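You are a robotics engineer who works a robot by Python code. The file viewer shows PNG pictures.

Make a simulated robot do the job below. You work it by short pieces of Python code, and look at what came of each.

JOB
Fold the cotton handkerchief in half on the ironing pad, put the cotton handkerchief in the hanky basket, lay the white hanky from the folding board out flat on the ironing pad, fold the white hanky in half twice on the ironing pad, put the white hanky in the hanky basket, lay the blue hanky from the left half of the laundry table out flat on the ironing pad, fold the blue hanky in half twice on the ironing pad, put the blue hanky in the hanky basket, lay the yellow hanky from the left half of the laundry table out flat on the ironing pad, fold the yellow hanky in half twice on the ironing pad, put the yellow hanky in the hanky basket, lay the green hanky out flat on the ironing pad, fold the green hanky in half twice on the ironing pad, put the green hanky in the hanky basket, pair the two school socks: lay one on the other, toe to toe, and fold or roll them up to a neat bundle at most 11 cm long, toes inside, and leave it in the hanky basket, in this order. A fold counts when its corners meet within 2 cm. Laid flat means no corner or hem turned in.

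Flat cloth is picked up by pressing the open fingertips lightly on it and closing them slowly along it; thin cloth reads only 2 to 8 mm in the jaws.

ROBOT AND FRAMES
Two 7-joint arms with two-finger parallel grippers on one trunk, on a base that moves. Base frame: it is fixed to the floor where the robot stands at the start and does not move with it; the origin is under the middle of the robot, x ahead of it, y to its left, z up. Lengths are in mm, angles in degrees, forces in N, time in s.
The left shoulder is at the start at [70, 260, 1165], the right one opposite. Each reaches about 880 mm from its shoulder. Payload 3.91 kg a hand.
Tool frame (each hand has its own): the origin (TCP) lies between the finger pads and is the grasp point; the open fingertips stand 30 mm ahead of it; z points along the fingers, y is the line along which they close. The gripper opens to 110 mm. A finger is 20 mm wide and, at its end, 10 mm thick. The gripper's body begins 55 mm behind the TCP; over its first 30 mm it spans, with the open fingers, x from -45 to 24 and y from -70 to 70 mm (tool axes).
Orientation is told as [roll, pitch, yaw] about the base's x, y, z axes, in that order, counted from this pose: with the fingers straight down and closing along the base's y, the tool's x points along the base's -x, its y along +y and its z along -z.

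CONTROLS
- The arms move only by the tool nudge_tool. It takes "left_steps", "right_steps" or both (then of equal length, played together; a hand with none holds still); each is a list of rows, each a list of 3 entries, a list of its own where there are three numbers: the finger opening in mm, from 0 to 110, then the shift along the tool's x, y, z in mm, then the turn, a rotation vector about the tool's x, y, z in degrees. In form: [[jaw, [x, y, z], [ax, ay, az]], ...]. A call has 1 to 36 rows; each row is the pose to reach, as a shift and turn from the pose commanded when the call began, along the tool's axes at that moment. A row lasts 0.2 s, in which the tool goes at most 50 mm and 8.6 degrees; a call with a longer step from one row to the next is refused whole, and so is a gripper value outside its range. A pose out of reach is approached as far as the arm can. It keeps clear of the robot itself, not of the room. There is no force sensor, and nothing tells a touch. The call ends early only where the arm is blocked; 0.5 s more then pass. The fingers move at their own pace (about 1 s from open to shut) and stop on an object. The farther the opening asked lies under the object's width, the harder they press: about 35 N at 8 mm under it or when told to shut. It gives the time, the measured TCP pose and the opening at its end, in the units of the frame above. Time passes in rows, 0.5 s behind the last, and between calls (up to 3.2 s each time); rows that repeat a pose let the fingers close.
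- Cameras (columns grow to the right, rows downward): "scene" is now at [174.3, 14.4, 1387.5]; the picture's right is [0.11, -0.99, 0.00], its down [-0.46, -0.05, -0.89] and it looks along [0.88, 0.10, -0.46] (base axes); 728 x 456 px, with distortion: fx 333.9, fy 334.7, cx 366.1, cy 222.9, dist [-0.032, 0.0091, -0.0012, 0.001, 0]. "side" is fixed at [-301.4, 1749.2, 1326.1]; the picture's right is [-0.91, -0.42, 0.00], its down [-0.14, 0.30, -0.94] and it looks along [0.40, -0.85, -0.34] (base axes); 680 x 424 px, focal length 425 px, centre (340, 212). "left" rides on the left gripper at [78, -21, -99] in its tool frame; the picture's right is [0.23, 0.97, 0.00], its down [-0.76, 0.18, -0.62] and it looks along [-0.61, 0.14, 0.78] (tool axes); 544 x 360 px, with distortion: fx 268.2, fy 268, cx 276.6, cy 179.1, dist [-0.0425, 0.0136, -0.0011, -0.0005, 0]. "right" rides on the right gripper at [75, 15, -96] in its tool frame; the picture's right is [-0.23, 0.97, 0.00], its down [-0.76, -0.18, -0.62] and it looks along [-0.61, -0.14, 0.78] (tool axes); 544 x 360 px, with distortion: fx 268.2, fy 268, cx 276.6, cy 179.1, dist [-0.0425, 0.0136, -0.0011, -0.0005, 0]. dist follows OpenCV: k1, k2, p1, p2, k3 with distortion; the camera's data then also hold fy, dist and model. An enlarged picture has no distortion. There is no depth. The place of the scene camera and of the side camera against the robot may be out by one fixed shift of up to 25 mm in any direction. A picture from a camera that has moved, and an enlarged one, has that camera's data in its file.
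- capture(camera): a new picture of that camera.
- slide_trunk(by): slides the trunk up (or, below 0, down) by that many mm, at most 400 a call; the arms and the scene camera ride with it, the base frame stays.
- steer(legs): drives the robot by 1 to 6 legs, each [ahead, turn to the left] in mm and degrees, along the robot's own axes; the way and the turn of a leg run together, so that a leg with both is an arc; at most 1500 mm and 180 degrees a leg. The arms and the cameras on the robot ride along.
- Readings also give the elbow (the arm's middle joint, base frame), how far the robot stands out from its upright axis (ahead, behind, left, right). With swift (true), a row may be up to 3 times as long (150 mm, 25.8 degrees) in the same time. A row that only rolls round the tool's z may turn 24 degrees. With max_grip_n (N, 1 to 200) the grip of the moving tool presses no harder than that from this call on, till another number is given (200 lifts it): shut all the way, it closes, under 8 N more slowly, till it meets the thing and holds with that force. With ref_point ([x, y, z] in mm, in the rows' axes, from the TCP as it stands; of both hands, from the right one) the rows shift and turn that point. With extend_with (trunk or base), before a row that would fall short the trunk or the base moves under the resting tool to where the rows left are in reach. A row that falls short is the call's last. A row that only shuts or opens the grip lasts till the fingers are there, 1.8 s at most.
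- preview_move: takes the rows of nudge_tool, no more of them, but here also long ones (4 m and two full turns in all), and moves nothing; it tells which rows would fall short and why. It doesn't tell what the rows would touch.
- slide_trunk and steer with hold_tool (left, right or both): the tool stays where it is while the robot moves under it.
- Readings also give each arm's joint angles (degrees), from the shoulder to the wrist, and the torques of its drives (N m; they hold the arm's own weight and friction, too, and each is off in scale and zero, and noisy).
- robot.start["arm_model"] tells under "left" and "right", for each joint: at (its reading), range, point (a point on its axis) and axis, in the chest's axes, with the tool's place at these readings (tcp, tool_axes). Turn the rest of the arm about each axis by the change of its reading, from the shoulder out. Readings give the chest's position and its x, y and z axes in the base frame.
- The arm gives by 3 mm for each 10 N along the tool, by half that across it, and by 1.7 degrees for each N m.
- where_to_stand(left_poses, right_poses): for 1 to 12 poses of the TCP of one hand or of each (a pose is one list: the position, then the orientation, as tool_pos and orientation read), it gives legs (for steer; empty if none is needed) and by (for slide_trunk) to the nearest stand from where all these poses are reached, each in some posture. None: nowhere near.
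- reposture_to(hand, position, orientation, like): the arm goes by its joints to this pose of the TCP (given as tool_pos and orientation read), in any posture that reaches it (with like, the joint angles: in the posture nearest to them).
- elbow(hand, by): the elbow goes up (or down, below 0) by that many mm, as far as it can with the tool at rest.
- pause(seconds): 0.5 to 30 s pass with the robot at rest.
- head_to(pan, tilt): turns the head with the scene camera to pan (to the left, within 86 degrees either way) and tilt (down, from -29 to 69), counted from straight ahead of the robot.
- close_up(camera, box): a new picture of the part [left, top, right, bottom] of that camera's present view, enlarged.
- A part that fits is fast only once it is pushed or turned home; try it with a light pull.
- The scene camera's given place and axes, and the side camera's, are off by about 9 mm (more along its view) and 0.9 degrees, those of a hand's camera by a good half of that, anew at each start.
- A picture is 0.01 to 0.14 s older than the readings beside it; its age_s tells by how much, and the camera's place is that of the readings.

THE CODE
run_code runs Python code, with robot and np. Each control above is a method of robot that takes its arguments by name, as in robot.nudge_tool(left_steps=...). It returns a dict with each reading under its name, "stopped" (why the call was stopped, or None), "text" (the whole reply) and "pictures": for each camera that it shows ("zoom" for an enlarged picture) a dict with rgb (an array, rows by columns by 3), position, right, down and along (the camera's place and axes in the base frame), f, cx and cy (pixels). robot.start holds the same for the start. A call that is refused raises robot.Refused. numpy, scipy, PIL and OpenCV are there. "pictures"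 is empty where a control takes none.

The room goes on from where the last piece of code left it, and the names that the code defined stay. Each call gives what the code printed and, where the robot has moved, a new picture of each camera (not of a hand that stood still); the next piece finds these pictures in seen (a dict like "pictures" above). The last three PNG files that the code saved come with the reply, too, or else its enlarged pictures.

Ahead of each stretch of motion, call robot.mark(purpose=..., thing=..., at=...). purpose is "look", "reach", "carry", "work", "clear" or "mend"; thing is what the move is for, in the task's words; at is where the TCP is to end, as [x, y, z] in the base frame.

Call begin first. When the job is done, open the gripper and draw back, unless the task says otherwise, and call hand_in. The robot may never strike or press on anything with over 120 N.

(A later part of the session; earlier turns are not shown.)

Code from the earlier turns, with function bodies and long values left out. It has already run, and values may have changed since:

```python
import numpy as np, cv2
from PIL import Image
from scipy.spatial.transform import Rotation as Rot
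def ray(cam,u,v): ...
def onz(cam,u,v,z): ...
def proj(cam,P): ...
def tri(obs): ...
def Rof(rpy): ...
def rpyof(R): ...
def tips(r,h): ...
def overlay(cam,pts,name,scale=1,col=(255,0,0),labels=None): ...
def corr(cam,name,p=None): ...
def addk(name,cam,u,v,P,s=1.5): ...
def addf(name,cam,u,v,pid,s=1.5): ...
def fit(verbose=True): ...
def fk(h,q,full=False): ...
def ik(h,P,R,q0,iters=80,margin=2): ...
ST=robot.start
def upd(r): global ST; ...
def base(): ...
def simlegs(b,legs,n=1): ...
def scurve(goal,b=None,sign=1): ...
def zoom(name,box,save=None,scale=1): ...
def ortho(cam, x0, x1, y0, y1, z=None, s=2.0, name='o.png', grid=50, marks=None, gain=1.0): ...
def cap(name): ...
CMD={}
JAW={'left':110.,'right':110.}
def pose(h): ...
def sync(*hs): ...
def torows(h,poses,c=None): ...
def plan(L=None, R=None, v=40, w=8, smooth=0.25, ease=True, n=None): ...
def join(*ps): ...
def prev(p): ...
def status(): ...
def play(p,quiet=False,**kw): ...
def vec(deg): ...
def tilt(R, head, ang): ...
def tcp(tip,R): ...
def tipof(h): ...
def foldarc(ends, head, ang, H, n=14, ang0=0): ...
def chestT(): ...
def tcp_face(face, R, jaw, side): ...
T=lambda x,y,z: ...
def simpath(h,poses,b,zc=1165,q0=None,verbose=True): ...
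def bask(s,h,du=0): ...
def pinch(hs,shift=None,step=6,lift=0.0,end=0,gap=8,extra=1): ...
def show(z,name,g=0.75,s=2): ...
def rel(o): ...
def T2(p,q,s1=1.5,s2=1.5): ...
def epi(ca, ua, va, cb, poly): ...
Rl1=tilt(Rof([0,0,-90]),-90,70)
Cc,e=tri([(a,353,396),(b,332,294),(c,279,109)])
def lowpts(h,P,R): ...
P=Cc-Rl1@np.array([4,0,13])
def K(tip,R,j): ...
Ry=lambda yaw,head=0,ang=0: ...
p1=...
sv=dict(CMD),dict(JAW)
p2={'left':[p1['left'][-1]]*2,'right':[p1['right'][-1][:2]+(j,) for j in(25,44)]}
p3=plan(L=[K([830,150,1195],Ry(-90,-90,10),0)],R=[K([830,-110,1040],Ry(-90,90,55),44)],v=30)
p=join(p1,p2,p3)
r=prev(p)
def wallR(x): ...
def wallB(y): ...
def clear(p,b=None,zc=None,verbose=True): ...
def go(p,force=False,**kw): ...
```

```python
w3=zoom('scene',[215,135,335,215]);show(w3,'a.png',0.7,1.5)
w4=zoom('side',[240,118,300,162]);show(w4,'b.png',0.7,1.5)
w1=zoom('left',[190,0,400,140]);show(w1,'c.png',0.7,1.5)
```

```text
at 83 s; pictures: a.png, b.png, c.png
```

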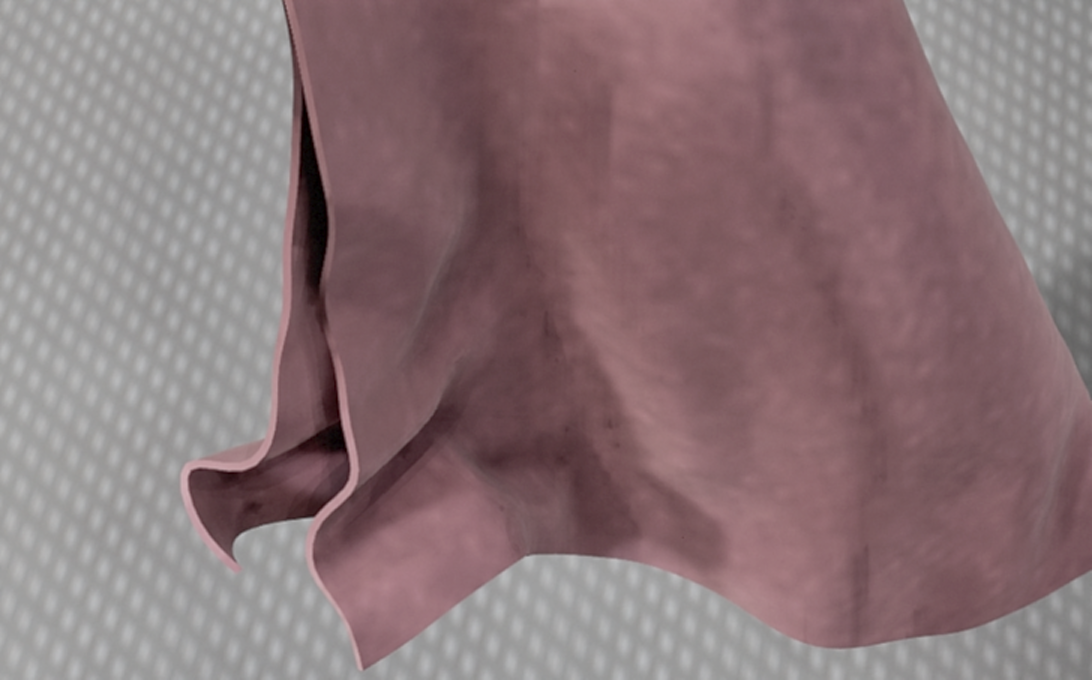

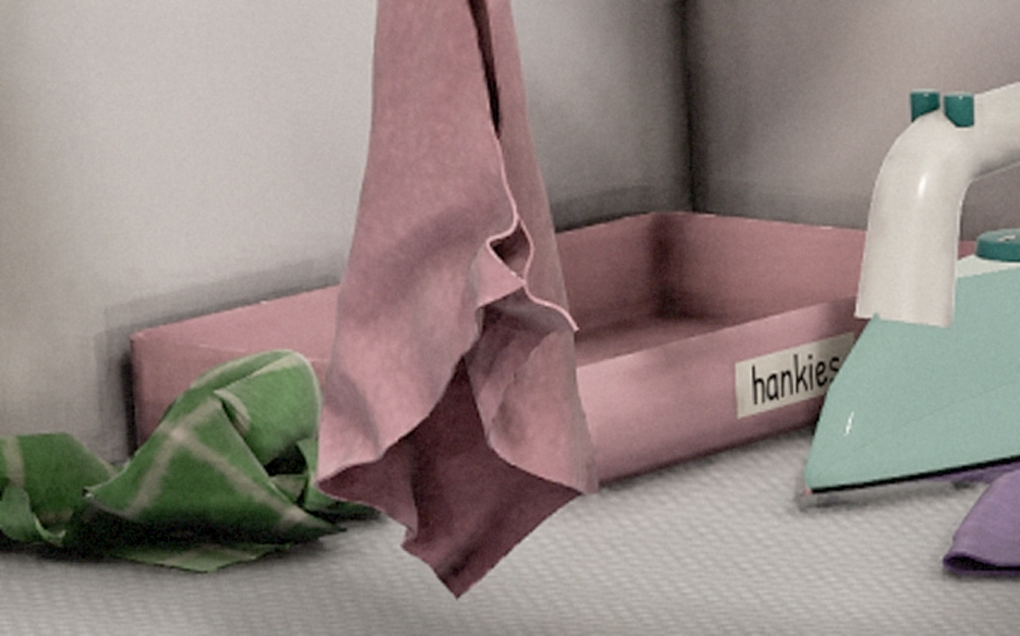

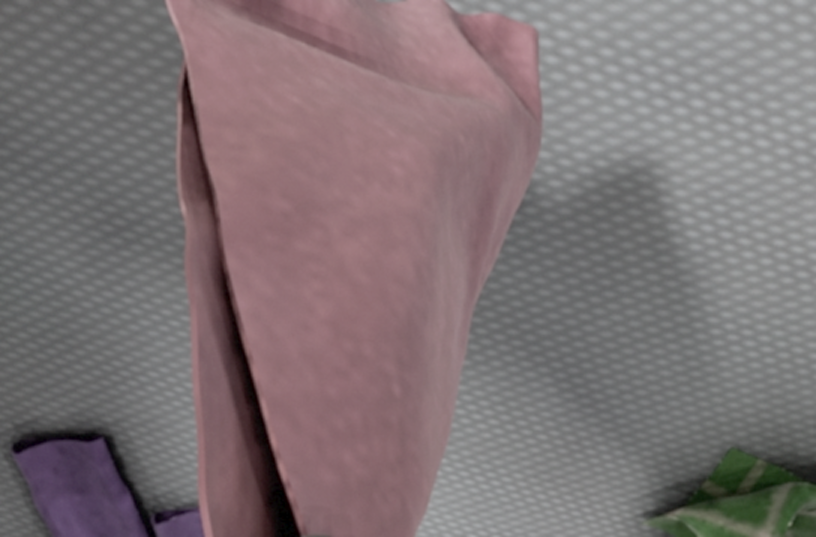

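```python
a,b=corr(w3,'scene'),corr(w4,'side');T0=tipof('left');print(T0)
print('far corner',T2((237,571),(525,283)),'its kink',T2((185,472),(487,243)))
print('near corner',T2((362,669),(578,329)),'its kink',T2((312,540),(527,292)),T2((355,470),(532,245)))
print('near other edge',epi(a,528/1.5,553/1.5,b,np.array([(578,329),(530,315),(490,300),(478,380),(490,450),(580,490)])/1.5))
print('fold',T2((840,648),(595,492)))
print('A',onz(b,457/1.5,597/1.5,842))
```

```text
[ 829.95664932  157.63417029 1166.44990201]
far corner (array([ 763.9,  195.4, 1004.4]), array([ -66.,   38., -162.]), 179, [0.2, 0.2]) its kink (array([ 773.4,  200.2, 1016.5]), array([ -57.,   43., -150.]), 166, [0.1, 0.1])
near corner (array([755.7, 180.7, 988.8]), array([ -74.,   23., -178.]), 194, [0.5, 0.5]) its kink (array([ 770.8,  185.8, 1000.4]), array([ -59.,   28., -166.]), 179, [1.3, 1.3]) (array([ 773.6,  176.7, 1012.8]), array([ -56.,   19., -154.]), 165, [0.6, 0.6])
near other edge (array([802.6, 165.5, 957.5]), np.float64(0.3))
fold (array([798.6, 116.1, 924.1]), array([ -31.,  -42., -242.]), 248, [3.5, 3.5])
A [956.4182069  -34.02866361 842.        ]
at 83 s; pictures: none, as the robot has not moved
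```

```python
sync()
p=plan(L=[K([830,235,1185],Ry(-90,90,50),0)],R=[K([820,20,1045],Ry(-90,90,42),44)],v=30,w=7)
r=go(p,force=True);r=upd(robot.pause(seconds=1.0))
w3=zoom('scene',[110,0,390,240]);w4=zoom('side',[225,85,315,175])
```

```text
left {'wall': 503, 'back': 344, 'shelf': 144, 'top': 361, 'err': 51} end q [ 151.  -23. -129.   86.  -84.   44.   57.] elbow [ 579.  205. 1451.]
right {'wall': -29, 'back': 322, 'shelf': 195, 'top': 234, 'err': 0} end q [ 128.   53. -120.  133.  -33.   12.  -78.] elbow [ 761. -407. 1306.]
11 rows; left hand would fall short: row 5, 6, 7, 8, 9, 10, 11 (row 5: the arm would meet the robot's body; short by 3.0 mm and 4.0 degrees; no clear posture reaches the last pose from here; it does with the tool turned by [-21.0, -14.0, -16.0] degrees about the base axes; with extend_with the robot looks for a place from which the rows are in reach)
Traceback (most recent call last):
  File "code54", line 4, in <module>
    r=go(p,force=True);r=upd(robot.pause(seconds=1.0))
  File "code51", line 24, in go
    raise RuntimeError('not played')
RuntimeError: not played
at 83 s; pictures: scene, side
```

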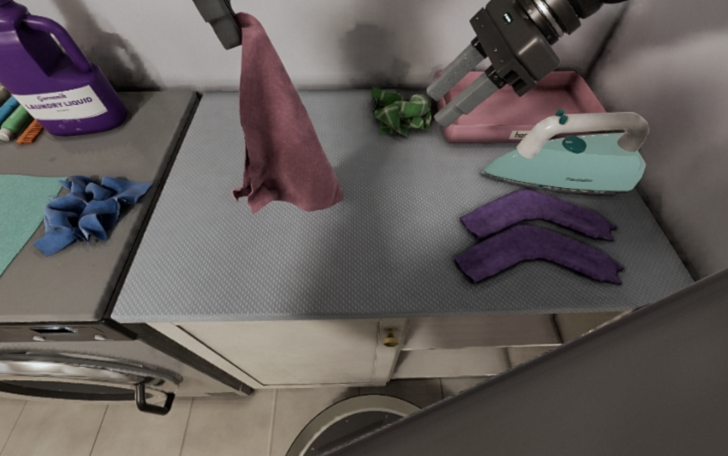

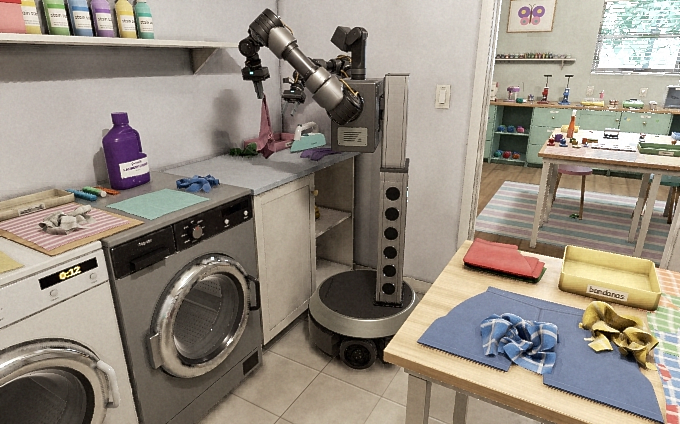

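```python
w3=zoom('scene',[215,135,355,225]);show(w3,'a.png',0.7,1.5)
w4=zoom('side',[240,118,300,162]);show(w4,'b.png',0.7,1.5)
print(w3['age_s'],w4['age_s'])
```

```text
0.022 0.11
at 83 s; pictures: a.png, b.png
```

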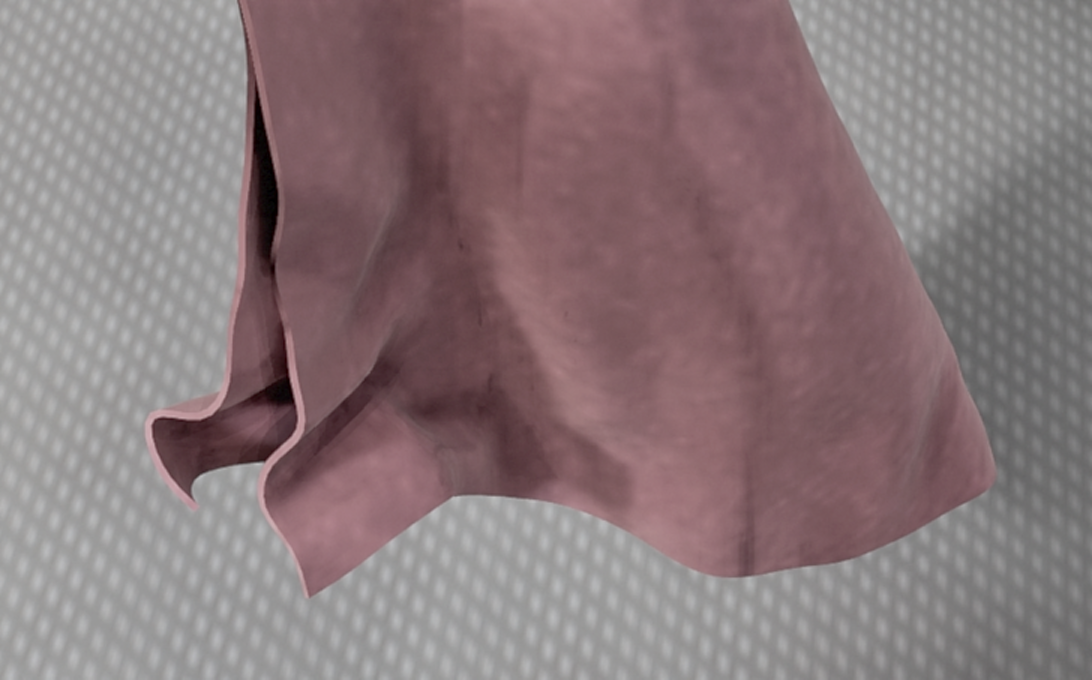

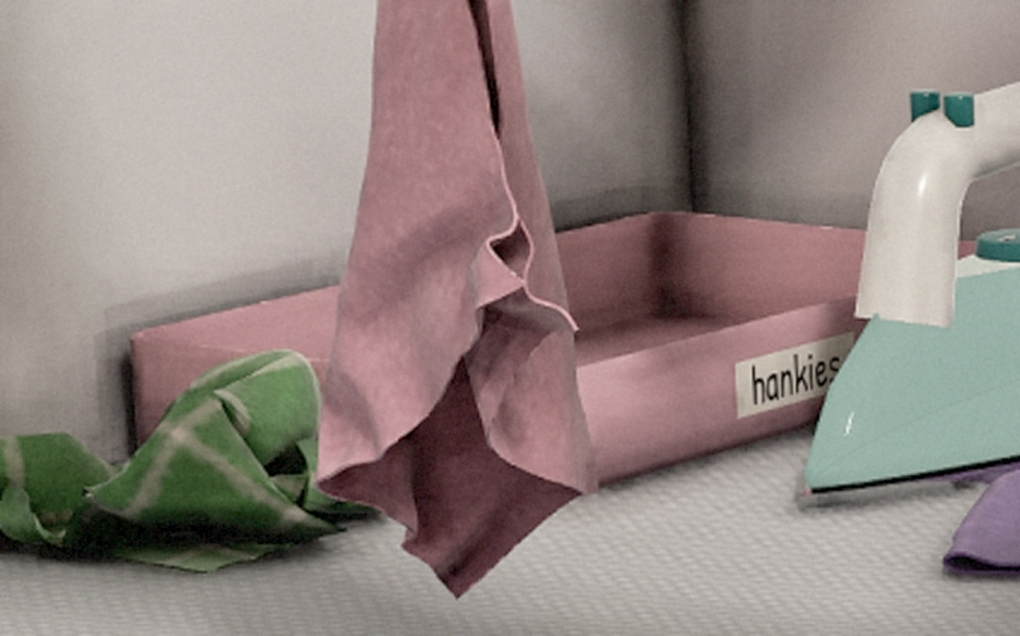

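```python
def splan(L=None,R=None,n=14):
    # minimum-jerk timing, to keep a hanging cloth from swinging
    d=plan(L,R,n=200,ease=False);t=np.arange(1,n+1)/n;s=10*t**3-15*t**4+6*t**5
    idx=np.clip(np.round(s*200).astype(int)-1,0,199);out={h:[d[h][i] for i in idx] for h in d}
    for h in out:
        last=JAW[h];fin=out[h][-1][2];rows=[]
        for P,Rm_,j in out[h]:
            if abs(j-last)>=3.2 and (abs(j-fin)>=3.2 or j==fin): last=j
            rows.append((P,Rm_,last))
        rows[-1]=out[h][-1];out[h]=rows
    return out
RL=Rot.from_euler('z',75,degrees=True).as_matrix()@CMD['left'][1]
p=splan(L=[K([900,235,1170],RL,0)],R=[K([835,75,1022],Ry(-105,75,62),30)],n=19)
ok=clear(p);r=prev(p)
print([np.round(np.degrees(Rot.from_matrix(p['left'][i][1].T@p['left'][i+1][1]).magnitude()),1) for i in range(18)])
```

```text
left {'wall': 640, 'back': 317, 'shelf': 126, 'top': 398, 'err': 0} end q [ 133.    6. -107.   79.  -74.   34.  137.] elbow [ 629.  403. 1418.]
right {'wall': -32, 'back': 321, 'shelf': 195, 'top': 178, 'err': 0} end q [ 110.   54. -120.  139.  -12.  -20.  -82.] elbow [ 791. -403. 1233.]
19 rows; every row is in reach
[np.float64(0.4), np.float64(1.5), np.float64(2.6), np.float64(4.1), np.float64(4.9), np.float64(6.0), np.float64(6.8), np.float64(7.1), np.float64(7.5), np.float64(7.1), np.float64(6.8), np.float64(6.0), np.float64(4.9), np.float64(4.1), np.float64(2.6), np.float64(1.5), np.float64(0.7), np.float64(0.0)]
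at 83 s; pictures: scene, side
```

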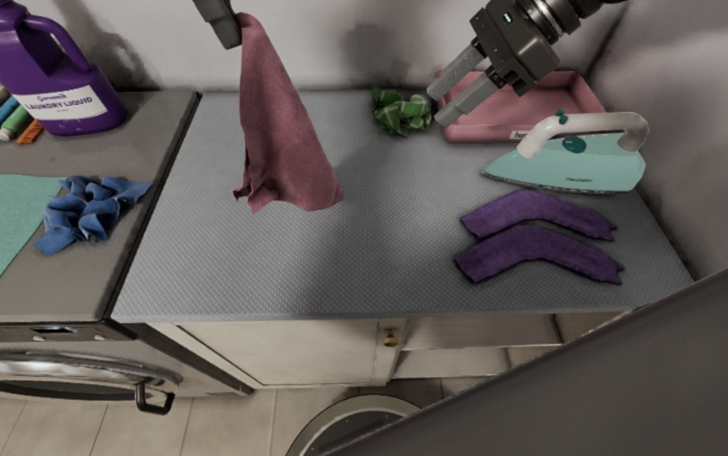

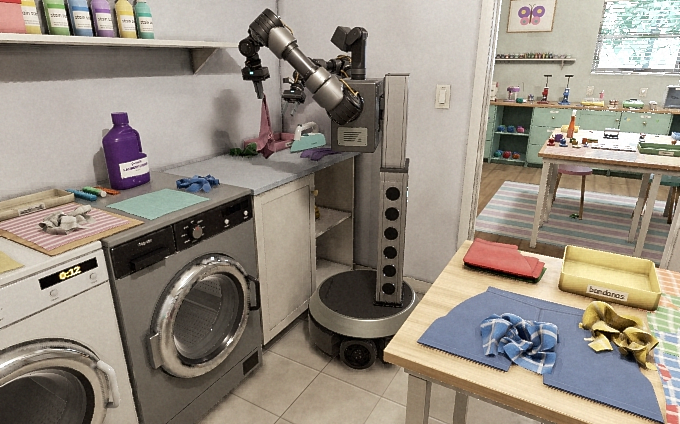

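```python
def wallR(x): return -527-(x-626)*0.082
b=base();A=Rot.from_euler('z',b[2],degrees=True).as_matrix();c=np.array(ST['chest position']);q=np.array(ST['right_joint angles']);ys=[]
for P,R_,_ in p['right']:
    q,e=ik('right',A.T@(P-c),A.T@R_,q,margin=.3);ys.append(round((c+A@fk('right',q,True)[2][3])[1]))
print(ys)
if min(ys)>=-466:
    robot.mark(purpose='mend',thing='cotton handkerchief: take the next corner with the right hand',at=[860,150,1000])
    r=play(p)
```

```text
[-464, -464, -463, -463, -461, -459, -456, -452, -447, -441, -435, -427, -421, -415, -410, -406, -404, -403, -403]
left [ 892.6  236.7 1199.2] [-0.1, -15.3, -14.9] gap 1.8 err [ 0.2 -0.5  0.2] 0.2 q [135, 6, -110, 80, -70, 36, 138] tq [22.04, 4.36, 5.57, -4.3] elb [623.0, 399.0, 1426.0]
right [ 828.2   49.3 1036.6] [-0.6, 61.9, -105.6] gap 31.6 err [ 0.1 -0.1  0.5] 0.3 q [110, 54, -119, 139, -12, -20, -81] tq [15.28, -3.21, 6.94, -0.58] elb [790.0, -404.0, 1233.0]
t 87.4 chest [356.5, 51.7, 1164.5]
at 88 s; pictures: scene, right, left, side
```

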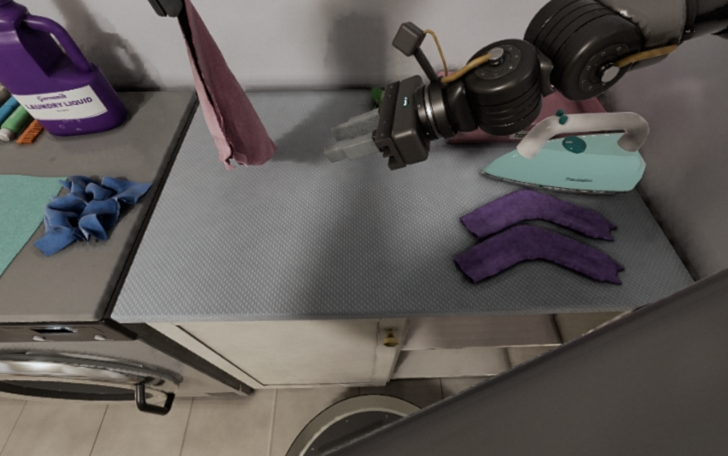

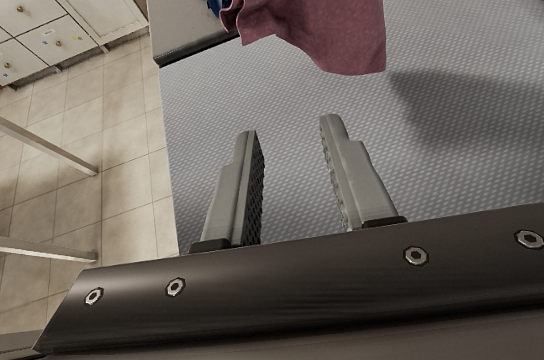

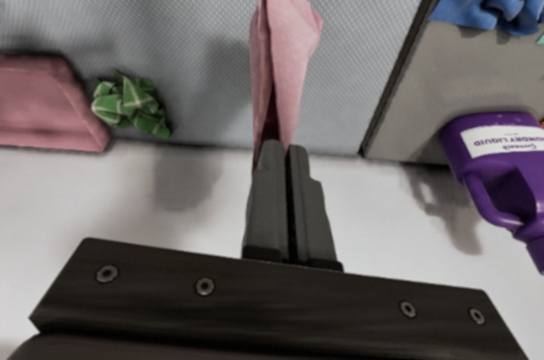

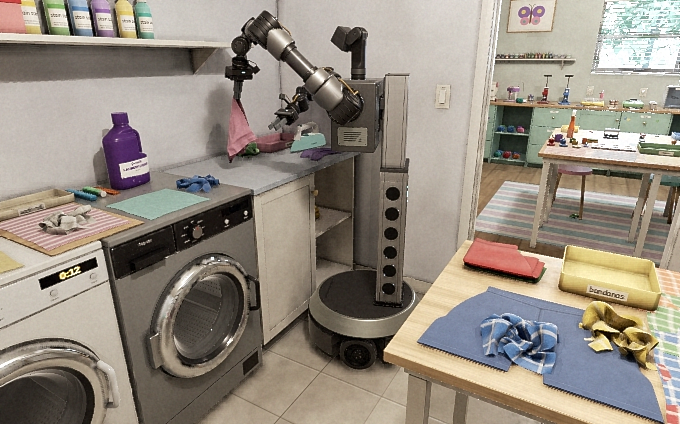

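```python
w3=zoom('scene',[190,110,310,185]);show(w3,'a.png',0.7,1.5)
w4=zoom('side',[210,118,275,165]);show(w4,'b.png',0.7,1.5)
w2=zoom('right',[190,0,400,140]);show(w2,'c.png',0.7,1.5)
```

```text
at 92 s; pictures: a.png, b.png, c.png
```

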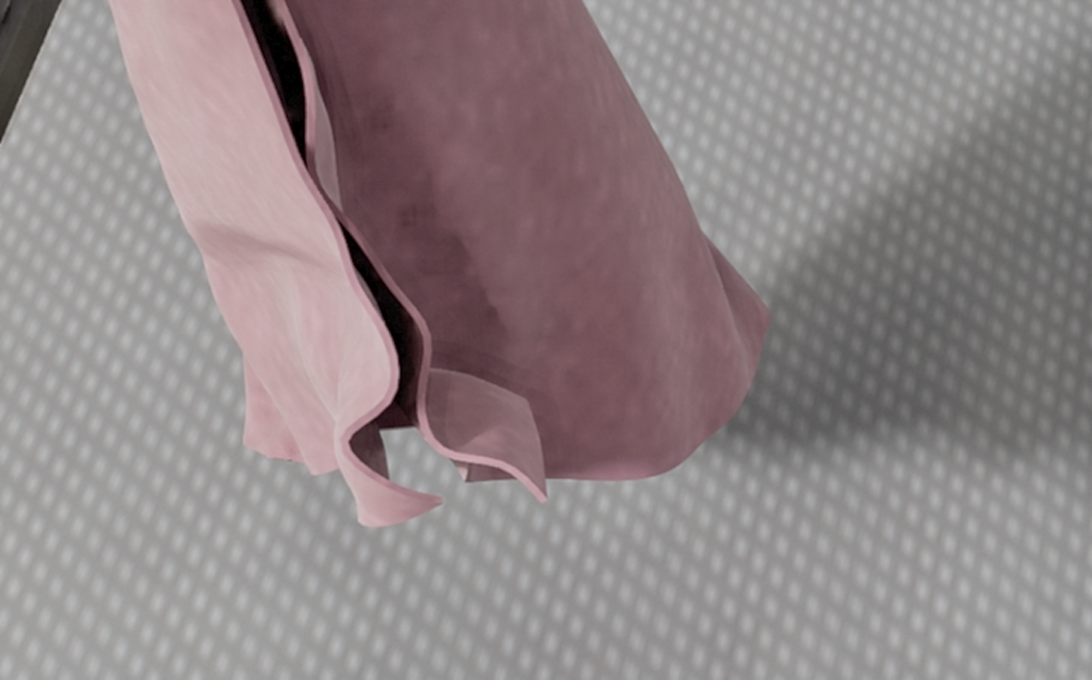

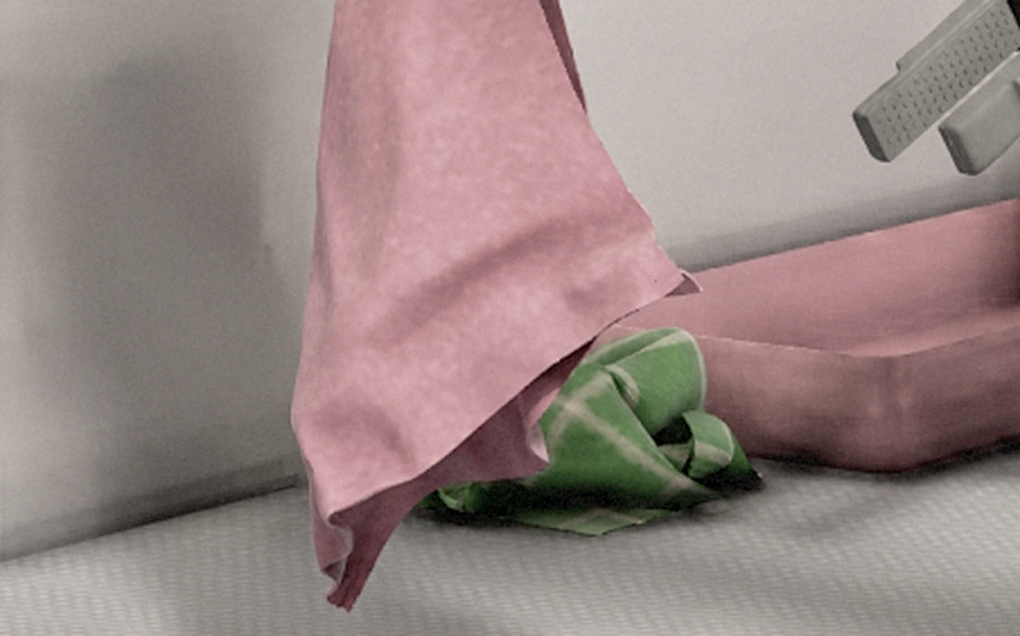

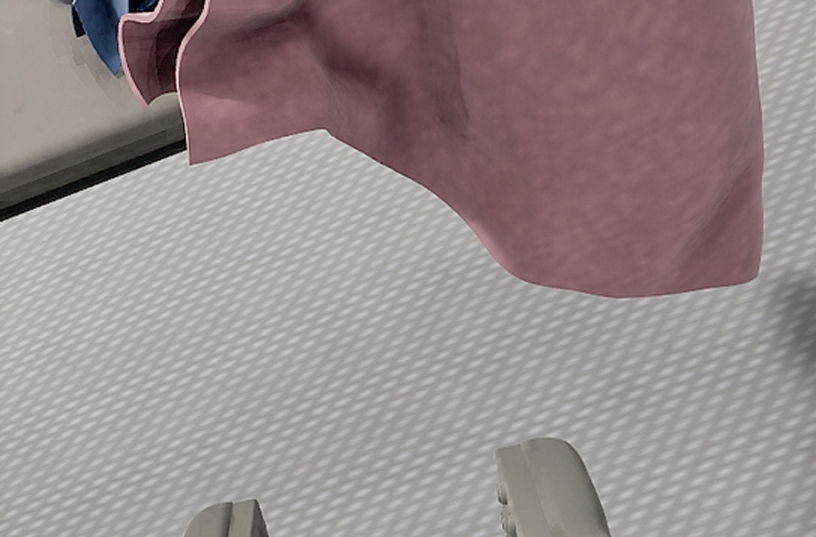

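```python
a,b,c=corr(w3,'scene'),corr(w4,'side'),corr(w2,'right');T0=tipof('left');print(T0)
def TT(*o,s=1.5): return rel([(cm,q[0]/s,q[1]/s) for cm,q in o])
print('near tip',TT((a,(546,499)),(c,(190,164))),TT((a,(546,499)),(c,(190,164)),(b,(702,291))))
print('other edge kink',TT((a,(527,398)),(c,(327,129))))
print('up edge',TT((a,(440,450)),(c,(178,75))),TT((a,(428,350)),(c,(207,5))))
print('far tip',TT((a,(442,501)),(c,(147,107))),'far kink',TT((a,(343,442)),(c,(120,20))))
n3=zoom('scene',[190,110,310,185]);print('change',np.abs(n3['rgb'].astype(float)-w3['rgb']).mean())
```

```text
[ 900.  235. 1170.]
near tip (array([834.1, 189.9, 999.9]), array([ -66.,  -45., -170.]), 188, [1.0, 1.0]) (array([838.3, 195.3, 993.1]), array([ -62.,  -40., -177.]), 192, [4.1, 4.5, 3.6])
other edge kink (array([866.4, 197.5, 989.6]), array([ -34.,  -38., -180.]), 187, [0.6, 0.6])
up edge (array([ 838.9,  204.3, 1008. ]), array([ -61.,  -31., -162.]), 176, [1.7, 1.7]) (array([ 848.9,  203.7, 1018.8]), array([ -51.,  -31., -151.]), 163, [1.6, 1.6])
far tip (array([ 830.6,  203.9, 1005.1]), array([ -69.,  -31., -165.]), 182, [1.5, 1.5]) far kink (array([ 832.5,  214.9, 1016.6]), array([ -68.,  -20., -153.]), 169, [1.5, 1.5])
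change 9.407603158430973
at 92 s; pictures: 154_zoom.png
```

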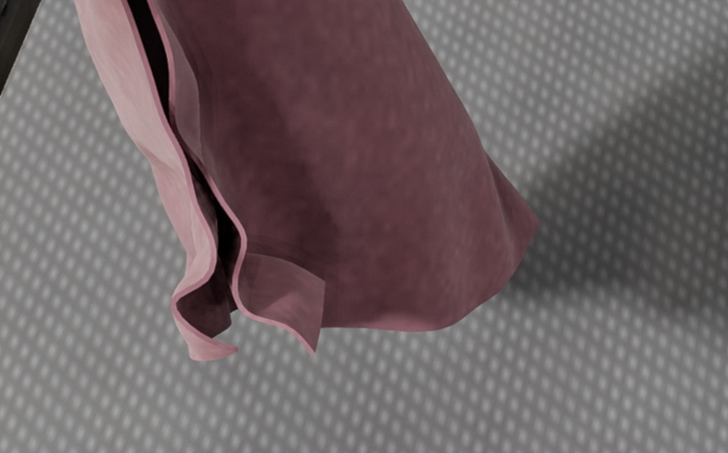

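```python
def frame(z,yhint):
    z=np.array(z,float);z/=np.linalg.norm(z);y=np.array(yhint,float);y-=z*(y@z);y/=np.linalg.norm(y);return np.stack([np.cross(y,z),y,z],1)
Rg=frame(vec(57)+[0,0,-0.12],[0.55,-0.42,0.7]);print(Rg.round(2), CMD['right'][1].round(2))
tipg=np.array([834,190,962.])-45*Rg[:,2]
p=splan(L=[K([900,235,1130],RL,0)],R=[K(tipg,Rg,22)],n=13)
r=go(p)
```

```text
[[-0.55  0.64  0.54]
 [ 0.46 -0.31  0.83]
 [ 0.7   0.7  -0.12]] [[ 0.12  0.97  0.23]
 [ 0.45 -0.26  0.85]
 [ 0.88 -0.   -0.47]]
left {'wall': 708, 'back': 322, 'shelf': 132, 'top': 361, 'err': 0} end q [ 131.    7. -110.   86.  -68.   30.  142.] elbow [ 636.  414. 1406.]
right {'wall': 66, 'back': 317, 'shelf': 258, 'top': -101, 'err': 6} end q [   7.  -13.    8.  142.  -84.  -45. -172.] elbow [543. -85. 802.]
13 rows; right hand would fall short: row 11, 12, 13 (row 11: joint 7 at its end (1 is at the shoulder); short by 4.0 mm and 2.0 degrees; another posture of the arm reaches the last pose; with extend_with the robot looks for a place from which the rows are in reach)
Traceback (most recent call last):
  File "code60", line 7, in <module>
    r=go(p)
  File "code51", line 24, in go
    raise RuntimeError('not played')
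RuntimeError: not played
at 92 s; pictures: scene, side
```

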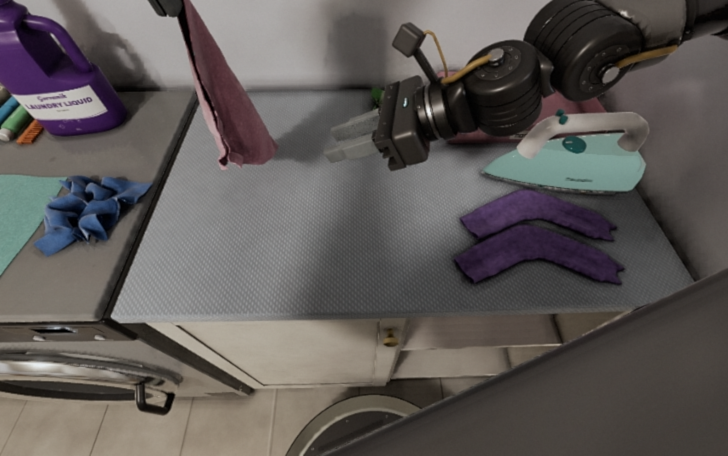

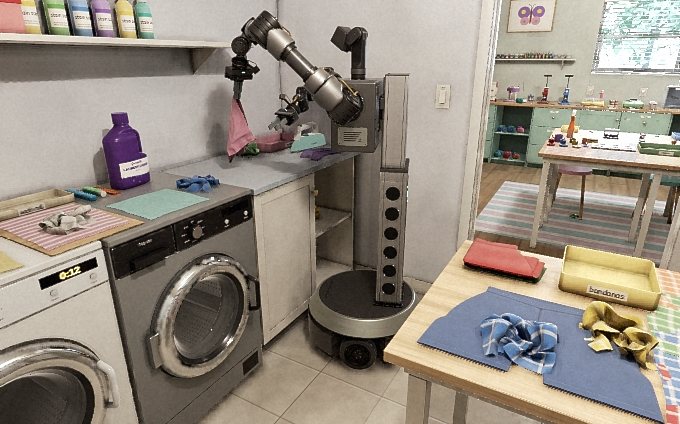

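```python
w3=zoom('scene',[205,125,345,215]);show(w3,'a.png',0.7,1.5)
w4=zoom('side',[210,125,285,172]);show(w4,'b.png',0.7,1.2)
w2=zoom('right',[170,10,410,170]);show(w2,'c.png',0.7,1.5)
```

```text
at 92 s; pictures: a.png, b.png, c.png
```

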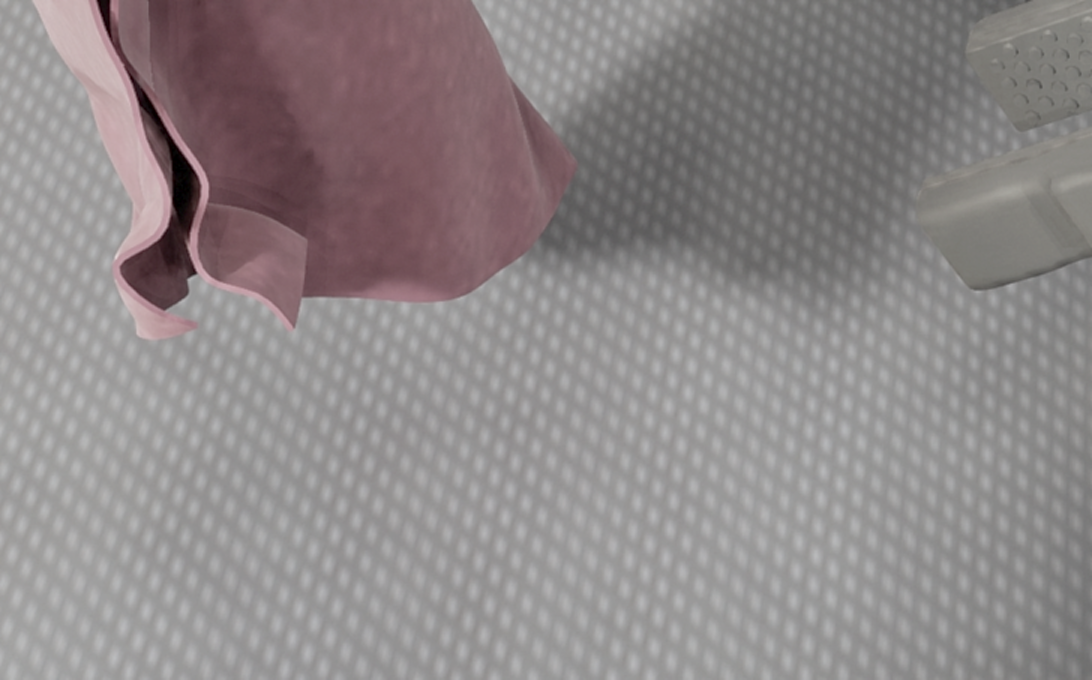

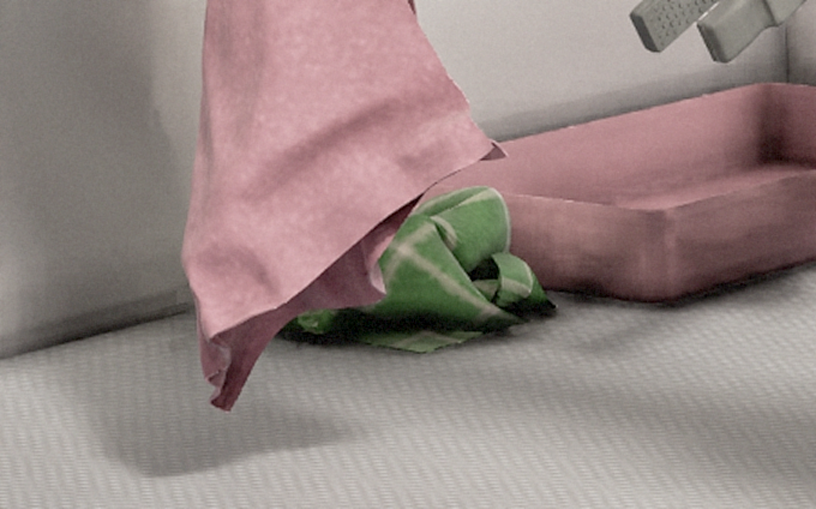

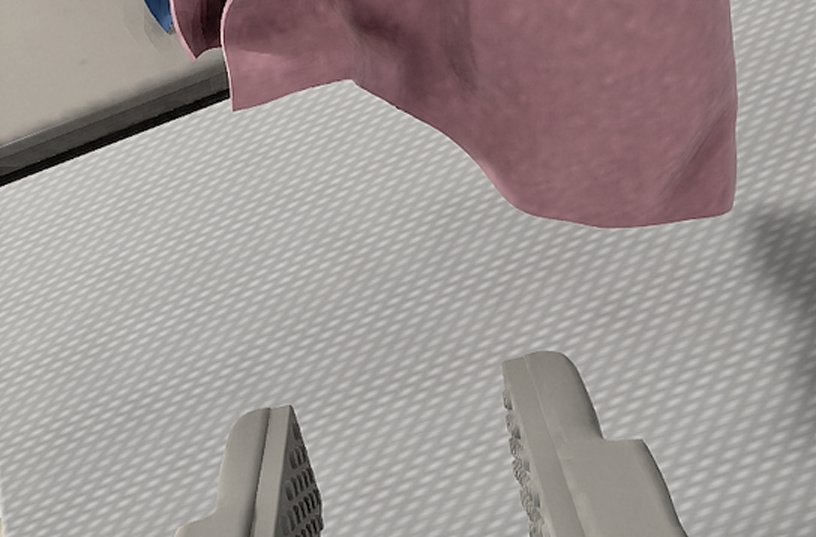

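```python
RL2=Rot.from_euler('z',18,degrees=True).as_matrix()@CMD['left'][1]
off=Rot.from_euler('z',18,degrees=True).apply([-64,-42,-173]);Cp=np.array([915,235,1132])+off;print(Cp)
nrm=Rot.from_euler('z',18,degrees=True).apply([0.37,-0.55,0.75])
for hd in(70,82):
  for ang in(62,72,80):
    for roll in(35,):
        R_=Ry(hd-180,hd,ang)@Rot.from_euler('z',-roll,degrees=True).as_matrix()
        if R_[2,1]<0: R_=Ry(hd-180,hd,ang)@Rot.from_euler('z',roll,degrees=True).as_matrix()
        p=plan(R=[K(Cp-45*R_[:,2],R_,22),K(Cp+15*R_[:,2],R_,22)],v=15,w=4)
        print(hd,ang,roll,'angle',round(np.degrees(np.arccos(abs(R_[:,1]@nrm)))),end=' ');clear(p)
```

```text
[867.11109672 175.27853868 959.        ]
70 62 35 angle 33 right {'wall': 71, 'back': 288, 'shelf': 239, 'top': 80, 'err': 0} end q [  95.   33. -116.  124.   -6.  -33. -117.] elbow [ 858. -274. 1181.]
70 72 35 angle 27 right {'wall': 69, 'back': 295, 'shelf': 261, 'top': 63, 'err': 0} end q [  84.   37. -113.  124.   10.  -33. -136.] elbow [ 848. -299. 1119.]
70 80 35 angle 23 right {'wall': 67, 'back': 306, 'shelf': 262, 'top': 51, 'err': 0} end q [  75.   38. -110.  122.   21.  -28. -148.] elbow [ 837. -308. 1075.]
82 62 35 angle 41 right {'wall': 68, 'back': 290, 'shelf': 245, 'top': 80, 'err': 0} end q [  96.   35. -117.  118.   -4.  -15. -124.] elbow [ 854. -286. 1185.]
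82 72 35 angle 35 right {'wall': 67, 'back': 295, 'shelf': 260, 'top': 63, 'err': 0} end q [  88.   38. -115.  118.    8.  -14. -135.] elbow [ 848. -306. 1138.]
82 80 35 angle 31 right {'wall': 66, 'back': 301, 'shelf': 262, 'top': 51, 'err': 0} end q [  81.   39. -114.  116.   17.  -10. -143.] elbow [ 841. -314. 1103.]
at 92 s; pictures: none, as the robot has not moved
```

```python
def rollz(R,a): return R@Rot.from_euler('z',a,degrees=True).as_matrix()
Rg=rollz(Ry(70-180,70,73),-35)
if Rg[2,1]<0: Rg=rollz(Ry(70-180,70,73),35)
p=splan(L=[K([915,235,1130],RL2,0)],R=[K(Cp-45*Rg[:,2],Rg,24)],n=12)
r=go(p);r=upd(robot.pause(seconds=1.5))
w3=zoom('scene',[205,115,345,205]);show(w3,'a.png',0.7,1.5)
w4=zoom('side',[210,125,285,172]);show(w4,'b.png',0.7,1.2)
w2=zoom('right',[170,10,410,170]);show(w2,'c.png',0.7,1.5)
```

```text
left {'wall': 697, 'back': 310, 'shelf': 132, 'top': 361, 'err': 0} end q [ 131.    3. -110.   80.  -73.   29.  156.] elbow [ 646.  386. 1403.]
right {'wall': 65, 'back': 314, 'shelf': 258, 'top': 79, 'err': 0} end q [  84.   46. -113.  133.   11.  -32. -140.] elbow [ 825. -357. 1125.]
12 rows; every row is in reach
left [ 907.3  234.9 1159.5] [-0.1, -15.2, 3.1] gap 1.8 err [0.2 0.2 0.5] 0.2 q [130, 3, -110, 79, -74, 29, 156] tq [22.65, 4.29, 6.39, -3.68] elb [647.0, 385.0, 1402.0]
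right [842.4 108.  981.7] [61.9, 51.6, -42.6] gap 25.7 err [-0.2  0.1  0.8] 0.1 q [84, 46, -113, 133, 10, -32, -139] tq [16.38, 0.34, 6.88, 2.08] elb [824.0, -357.0, 1125.0]
t 95.3 chest [356.4, 51.7, 1163.9]
at 98 s; pictures: scene, right, left, side, a.png, b.png, c.png
```

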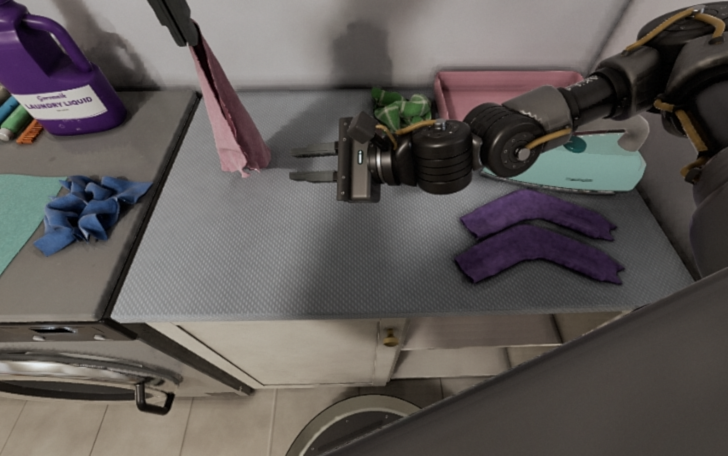

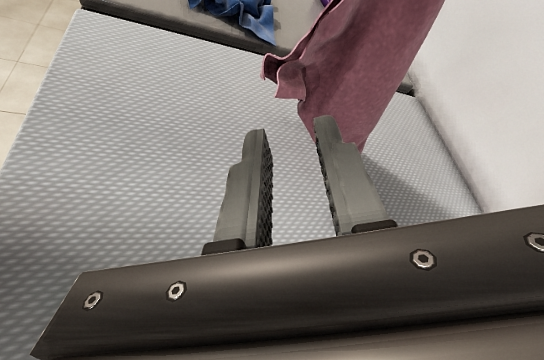

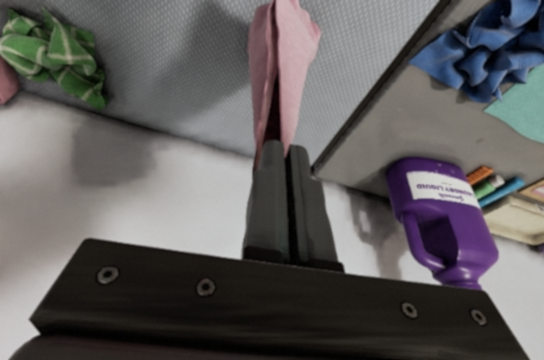

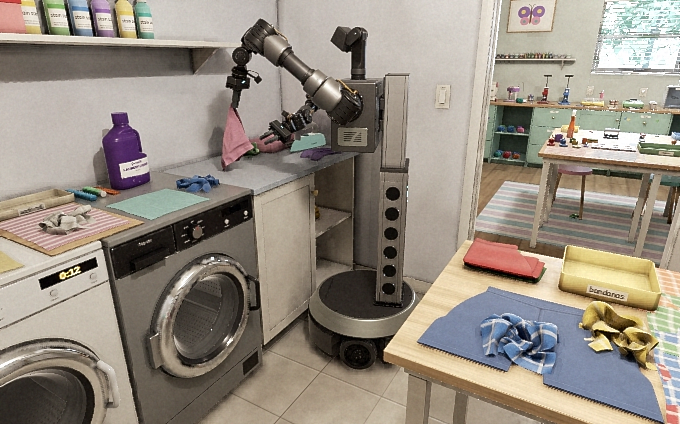

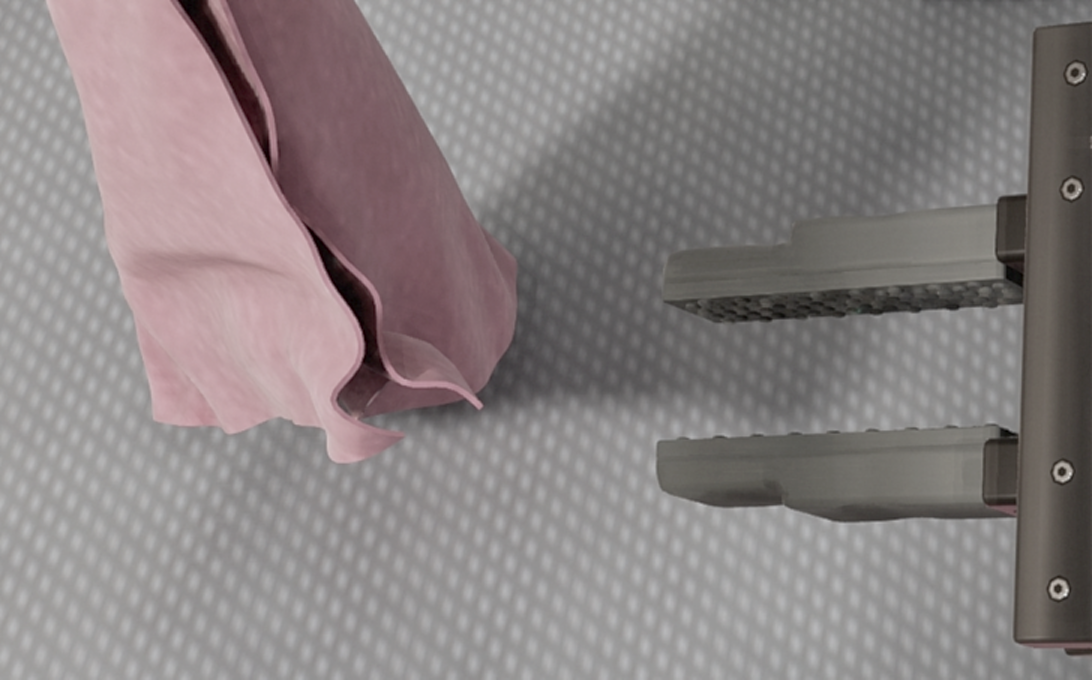

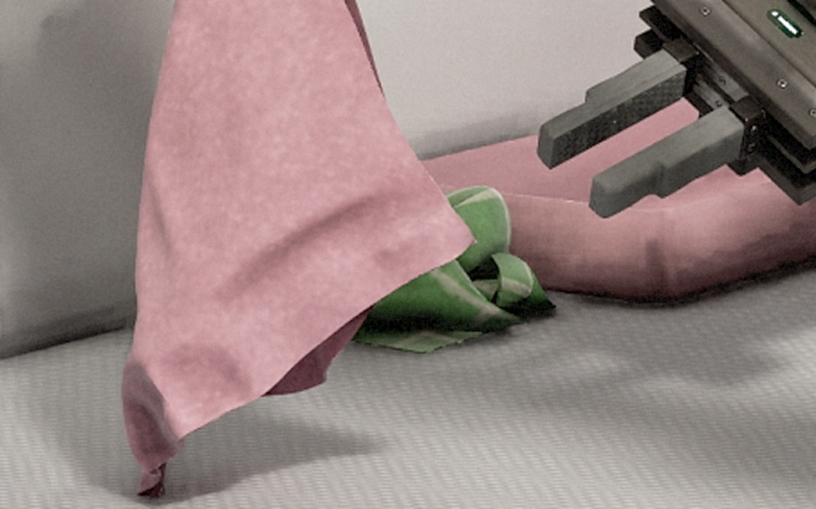

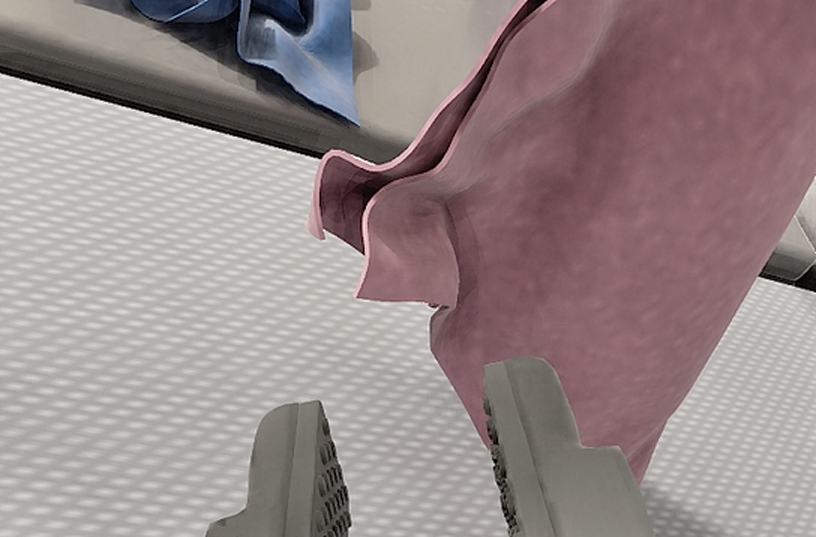

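```python
w3b=zoom('scene',[205,115,345,205]);print('change',np.abs(w3b['rgb'].astype(float)-w3['rgb']).mean())
a,c=corr(w3,'scene'),corr(w2,'right');Pr,Rr=pose('right')
def TL(*o,s=1.5):
    P,e=tri([(cm,q[0]/s,q[1]/s) for cm,q in o]);return P,(Rr.T@(P-Pr)).round(1),e
print('near tip',TL((a,(483,406)),(c,(356,298))))
print('other edge',TL((a,(430,343)),(c,(455,307))))
print('up edge',TL((a,(395,378)),(c,(372,198))),TL((a,(378,305)),(c,(440,170))))
print('far tip',TL((a,(404,436)),(c,(324,240))),'far kink',TL((a,(333,398)),(c,(333,152))))
```

```text
change 5.937117426355837
near tip (array([857.3, 175.7, 964. ]), array([ 8.1, -5.2, 71.2]), [1.5, 1.5])
other edge (array([890.8, 192. , 950.9]), array([-10.6,  13.4, 100.6]), [1.2, 1.2])
up edge (array([859.4, 191.3, 973.5]), array([21.1, -0.1, 83.1]), [0.0, 0.0]) (array([871.6, 193.5, 980.9]), array([22.3, 13.8, 86.9]), [0.4, 0.4])
far tip (array([854. , 191.9, 962.2]), array([ 15. , -10.9,  85.2]), [0.4, 0.4]) far kink (array([853.8, 202.5, 974.2]), array([28.9, -5.7, 91.1]), [0.3, 0.3])
at 98 s; pictures: 167_zoom.png
```

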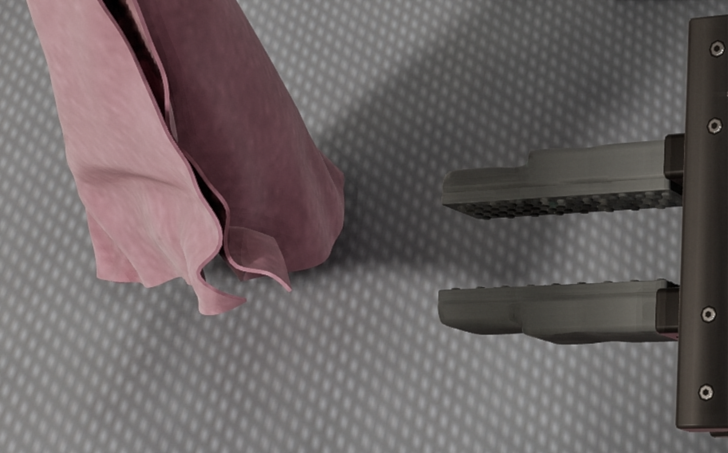

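```python
ims=[]
for i in range(6):
    rr=robot.close_up(camera='right',box=[170,10,410,170]);ims.append(rr['pictures']['zoom']['rgb'][60:260,160:400]);print(rr.get('t'),end=' ')
    if i in(2,): r=upd(robot.pause(seconds=0.5))
Image.fromarray(np.vstack([np.hstack(ims[:3]),np.hstack(ims[3:])])).save('a.png')
```

```text
None None None None None None
at 99 s; pictures: scene, side, a.png
```

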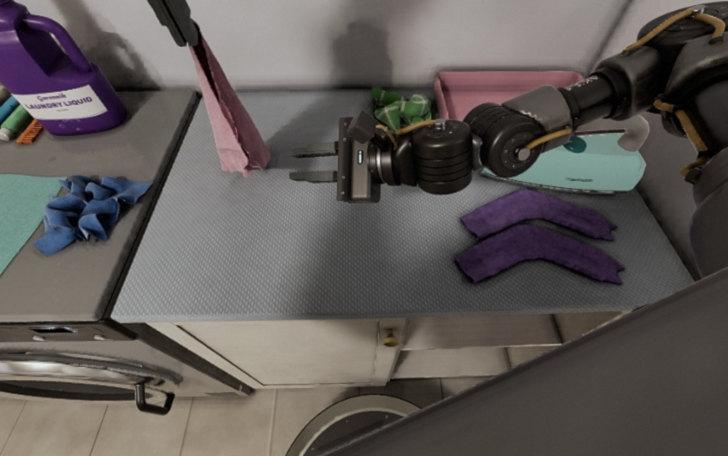

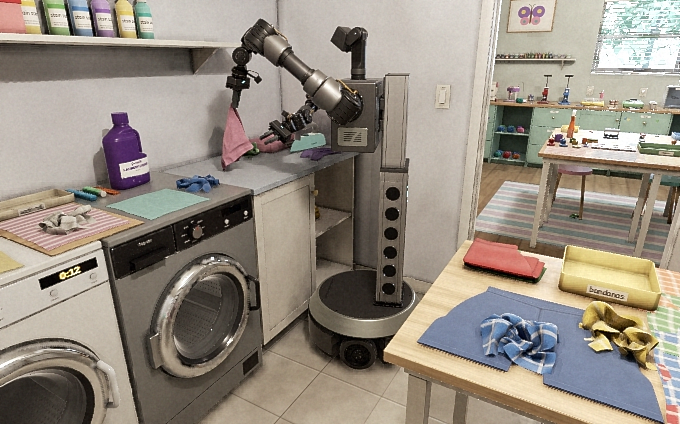

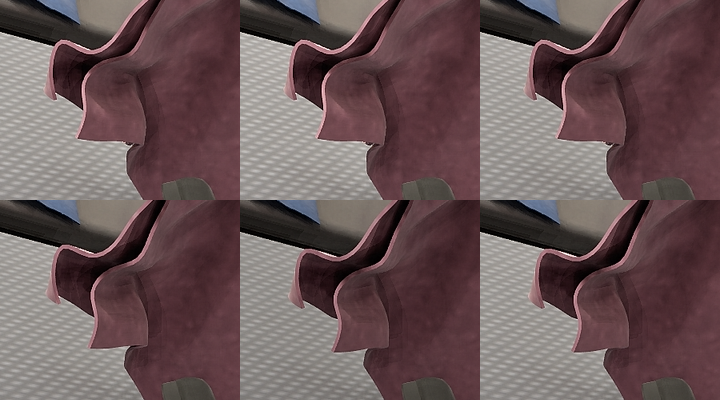

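```python
w3=zoom('scene',[205,115,345,205]);w3=zoom('scene',[205,115,345,205]);show(w3,'a.png',0.7,1.5)
w2=zoom('right',[170,10,410,170]);show(w2,'c.png',0.7,1.5)
```

```text
at 99 s; pictures: a.png, c.png
```

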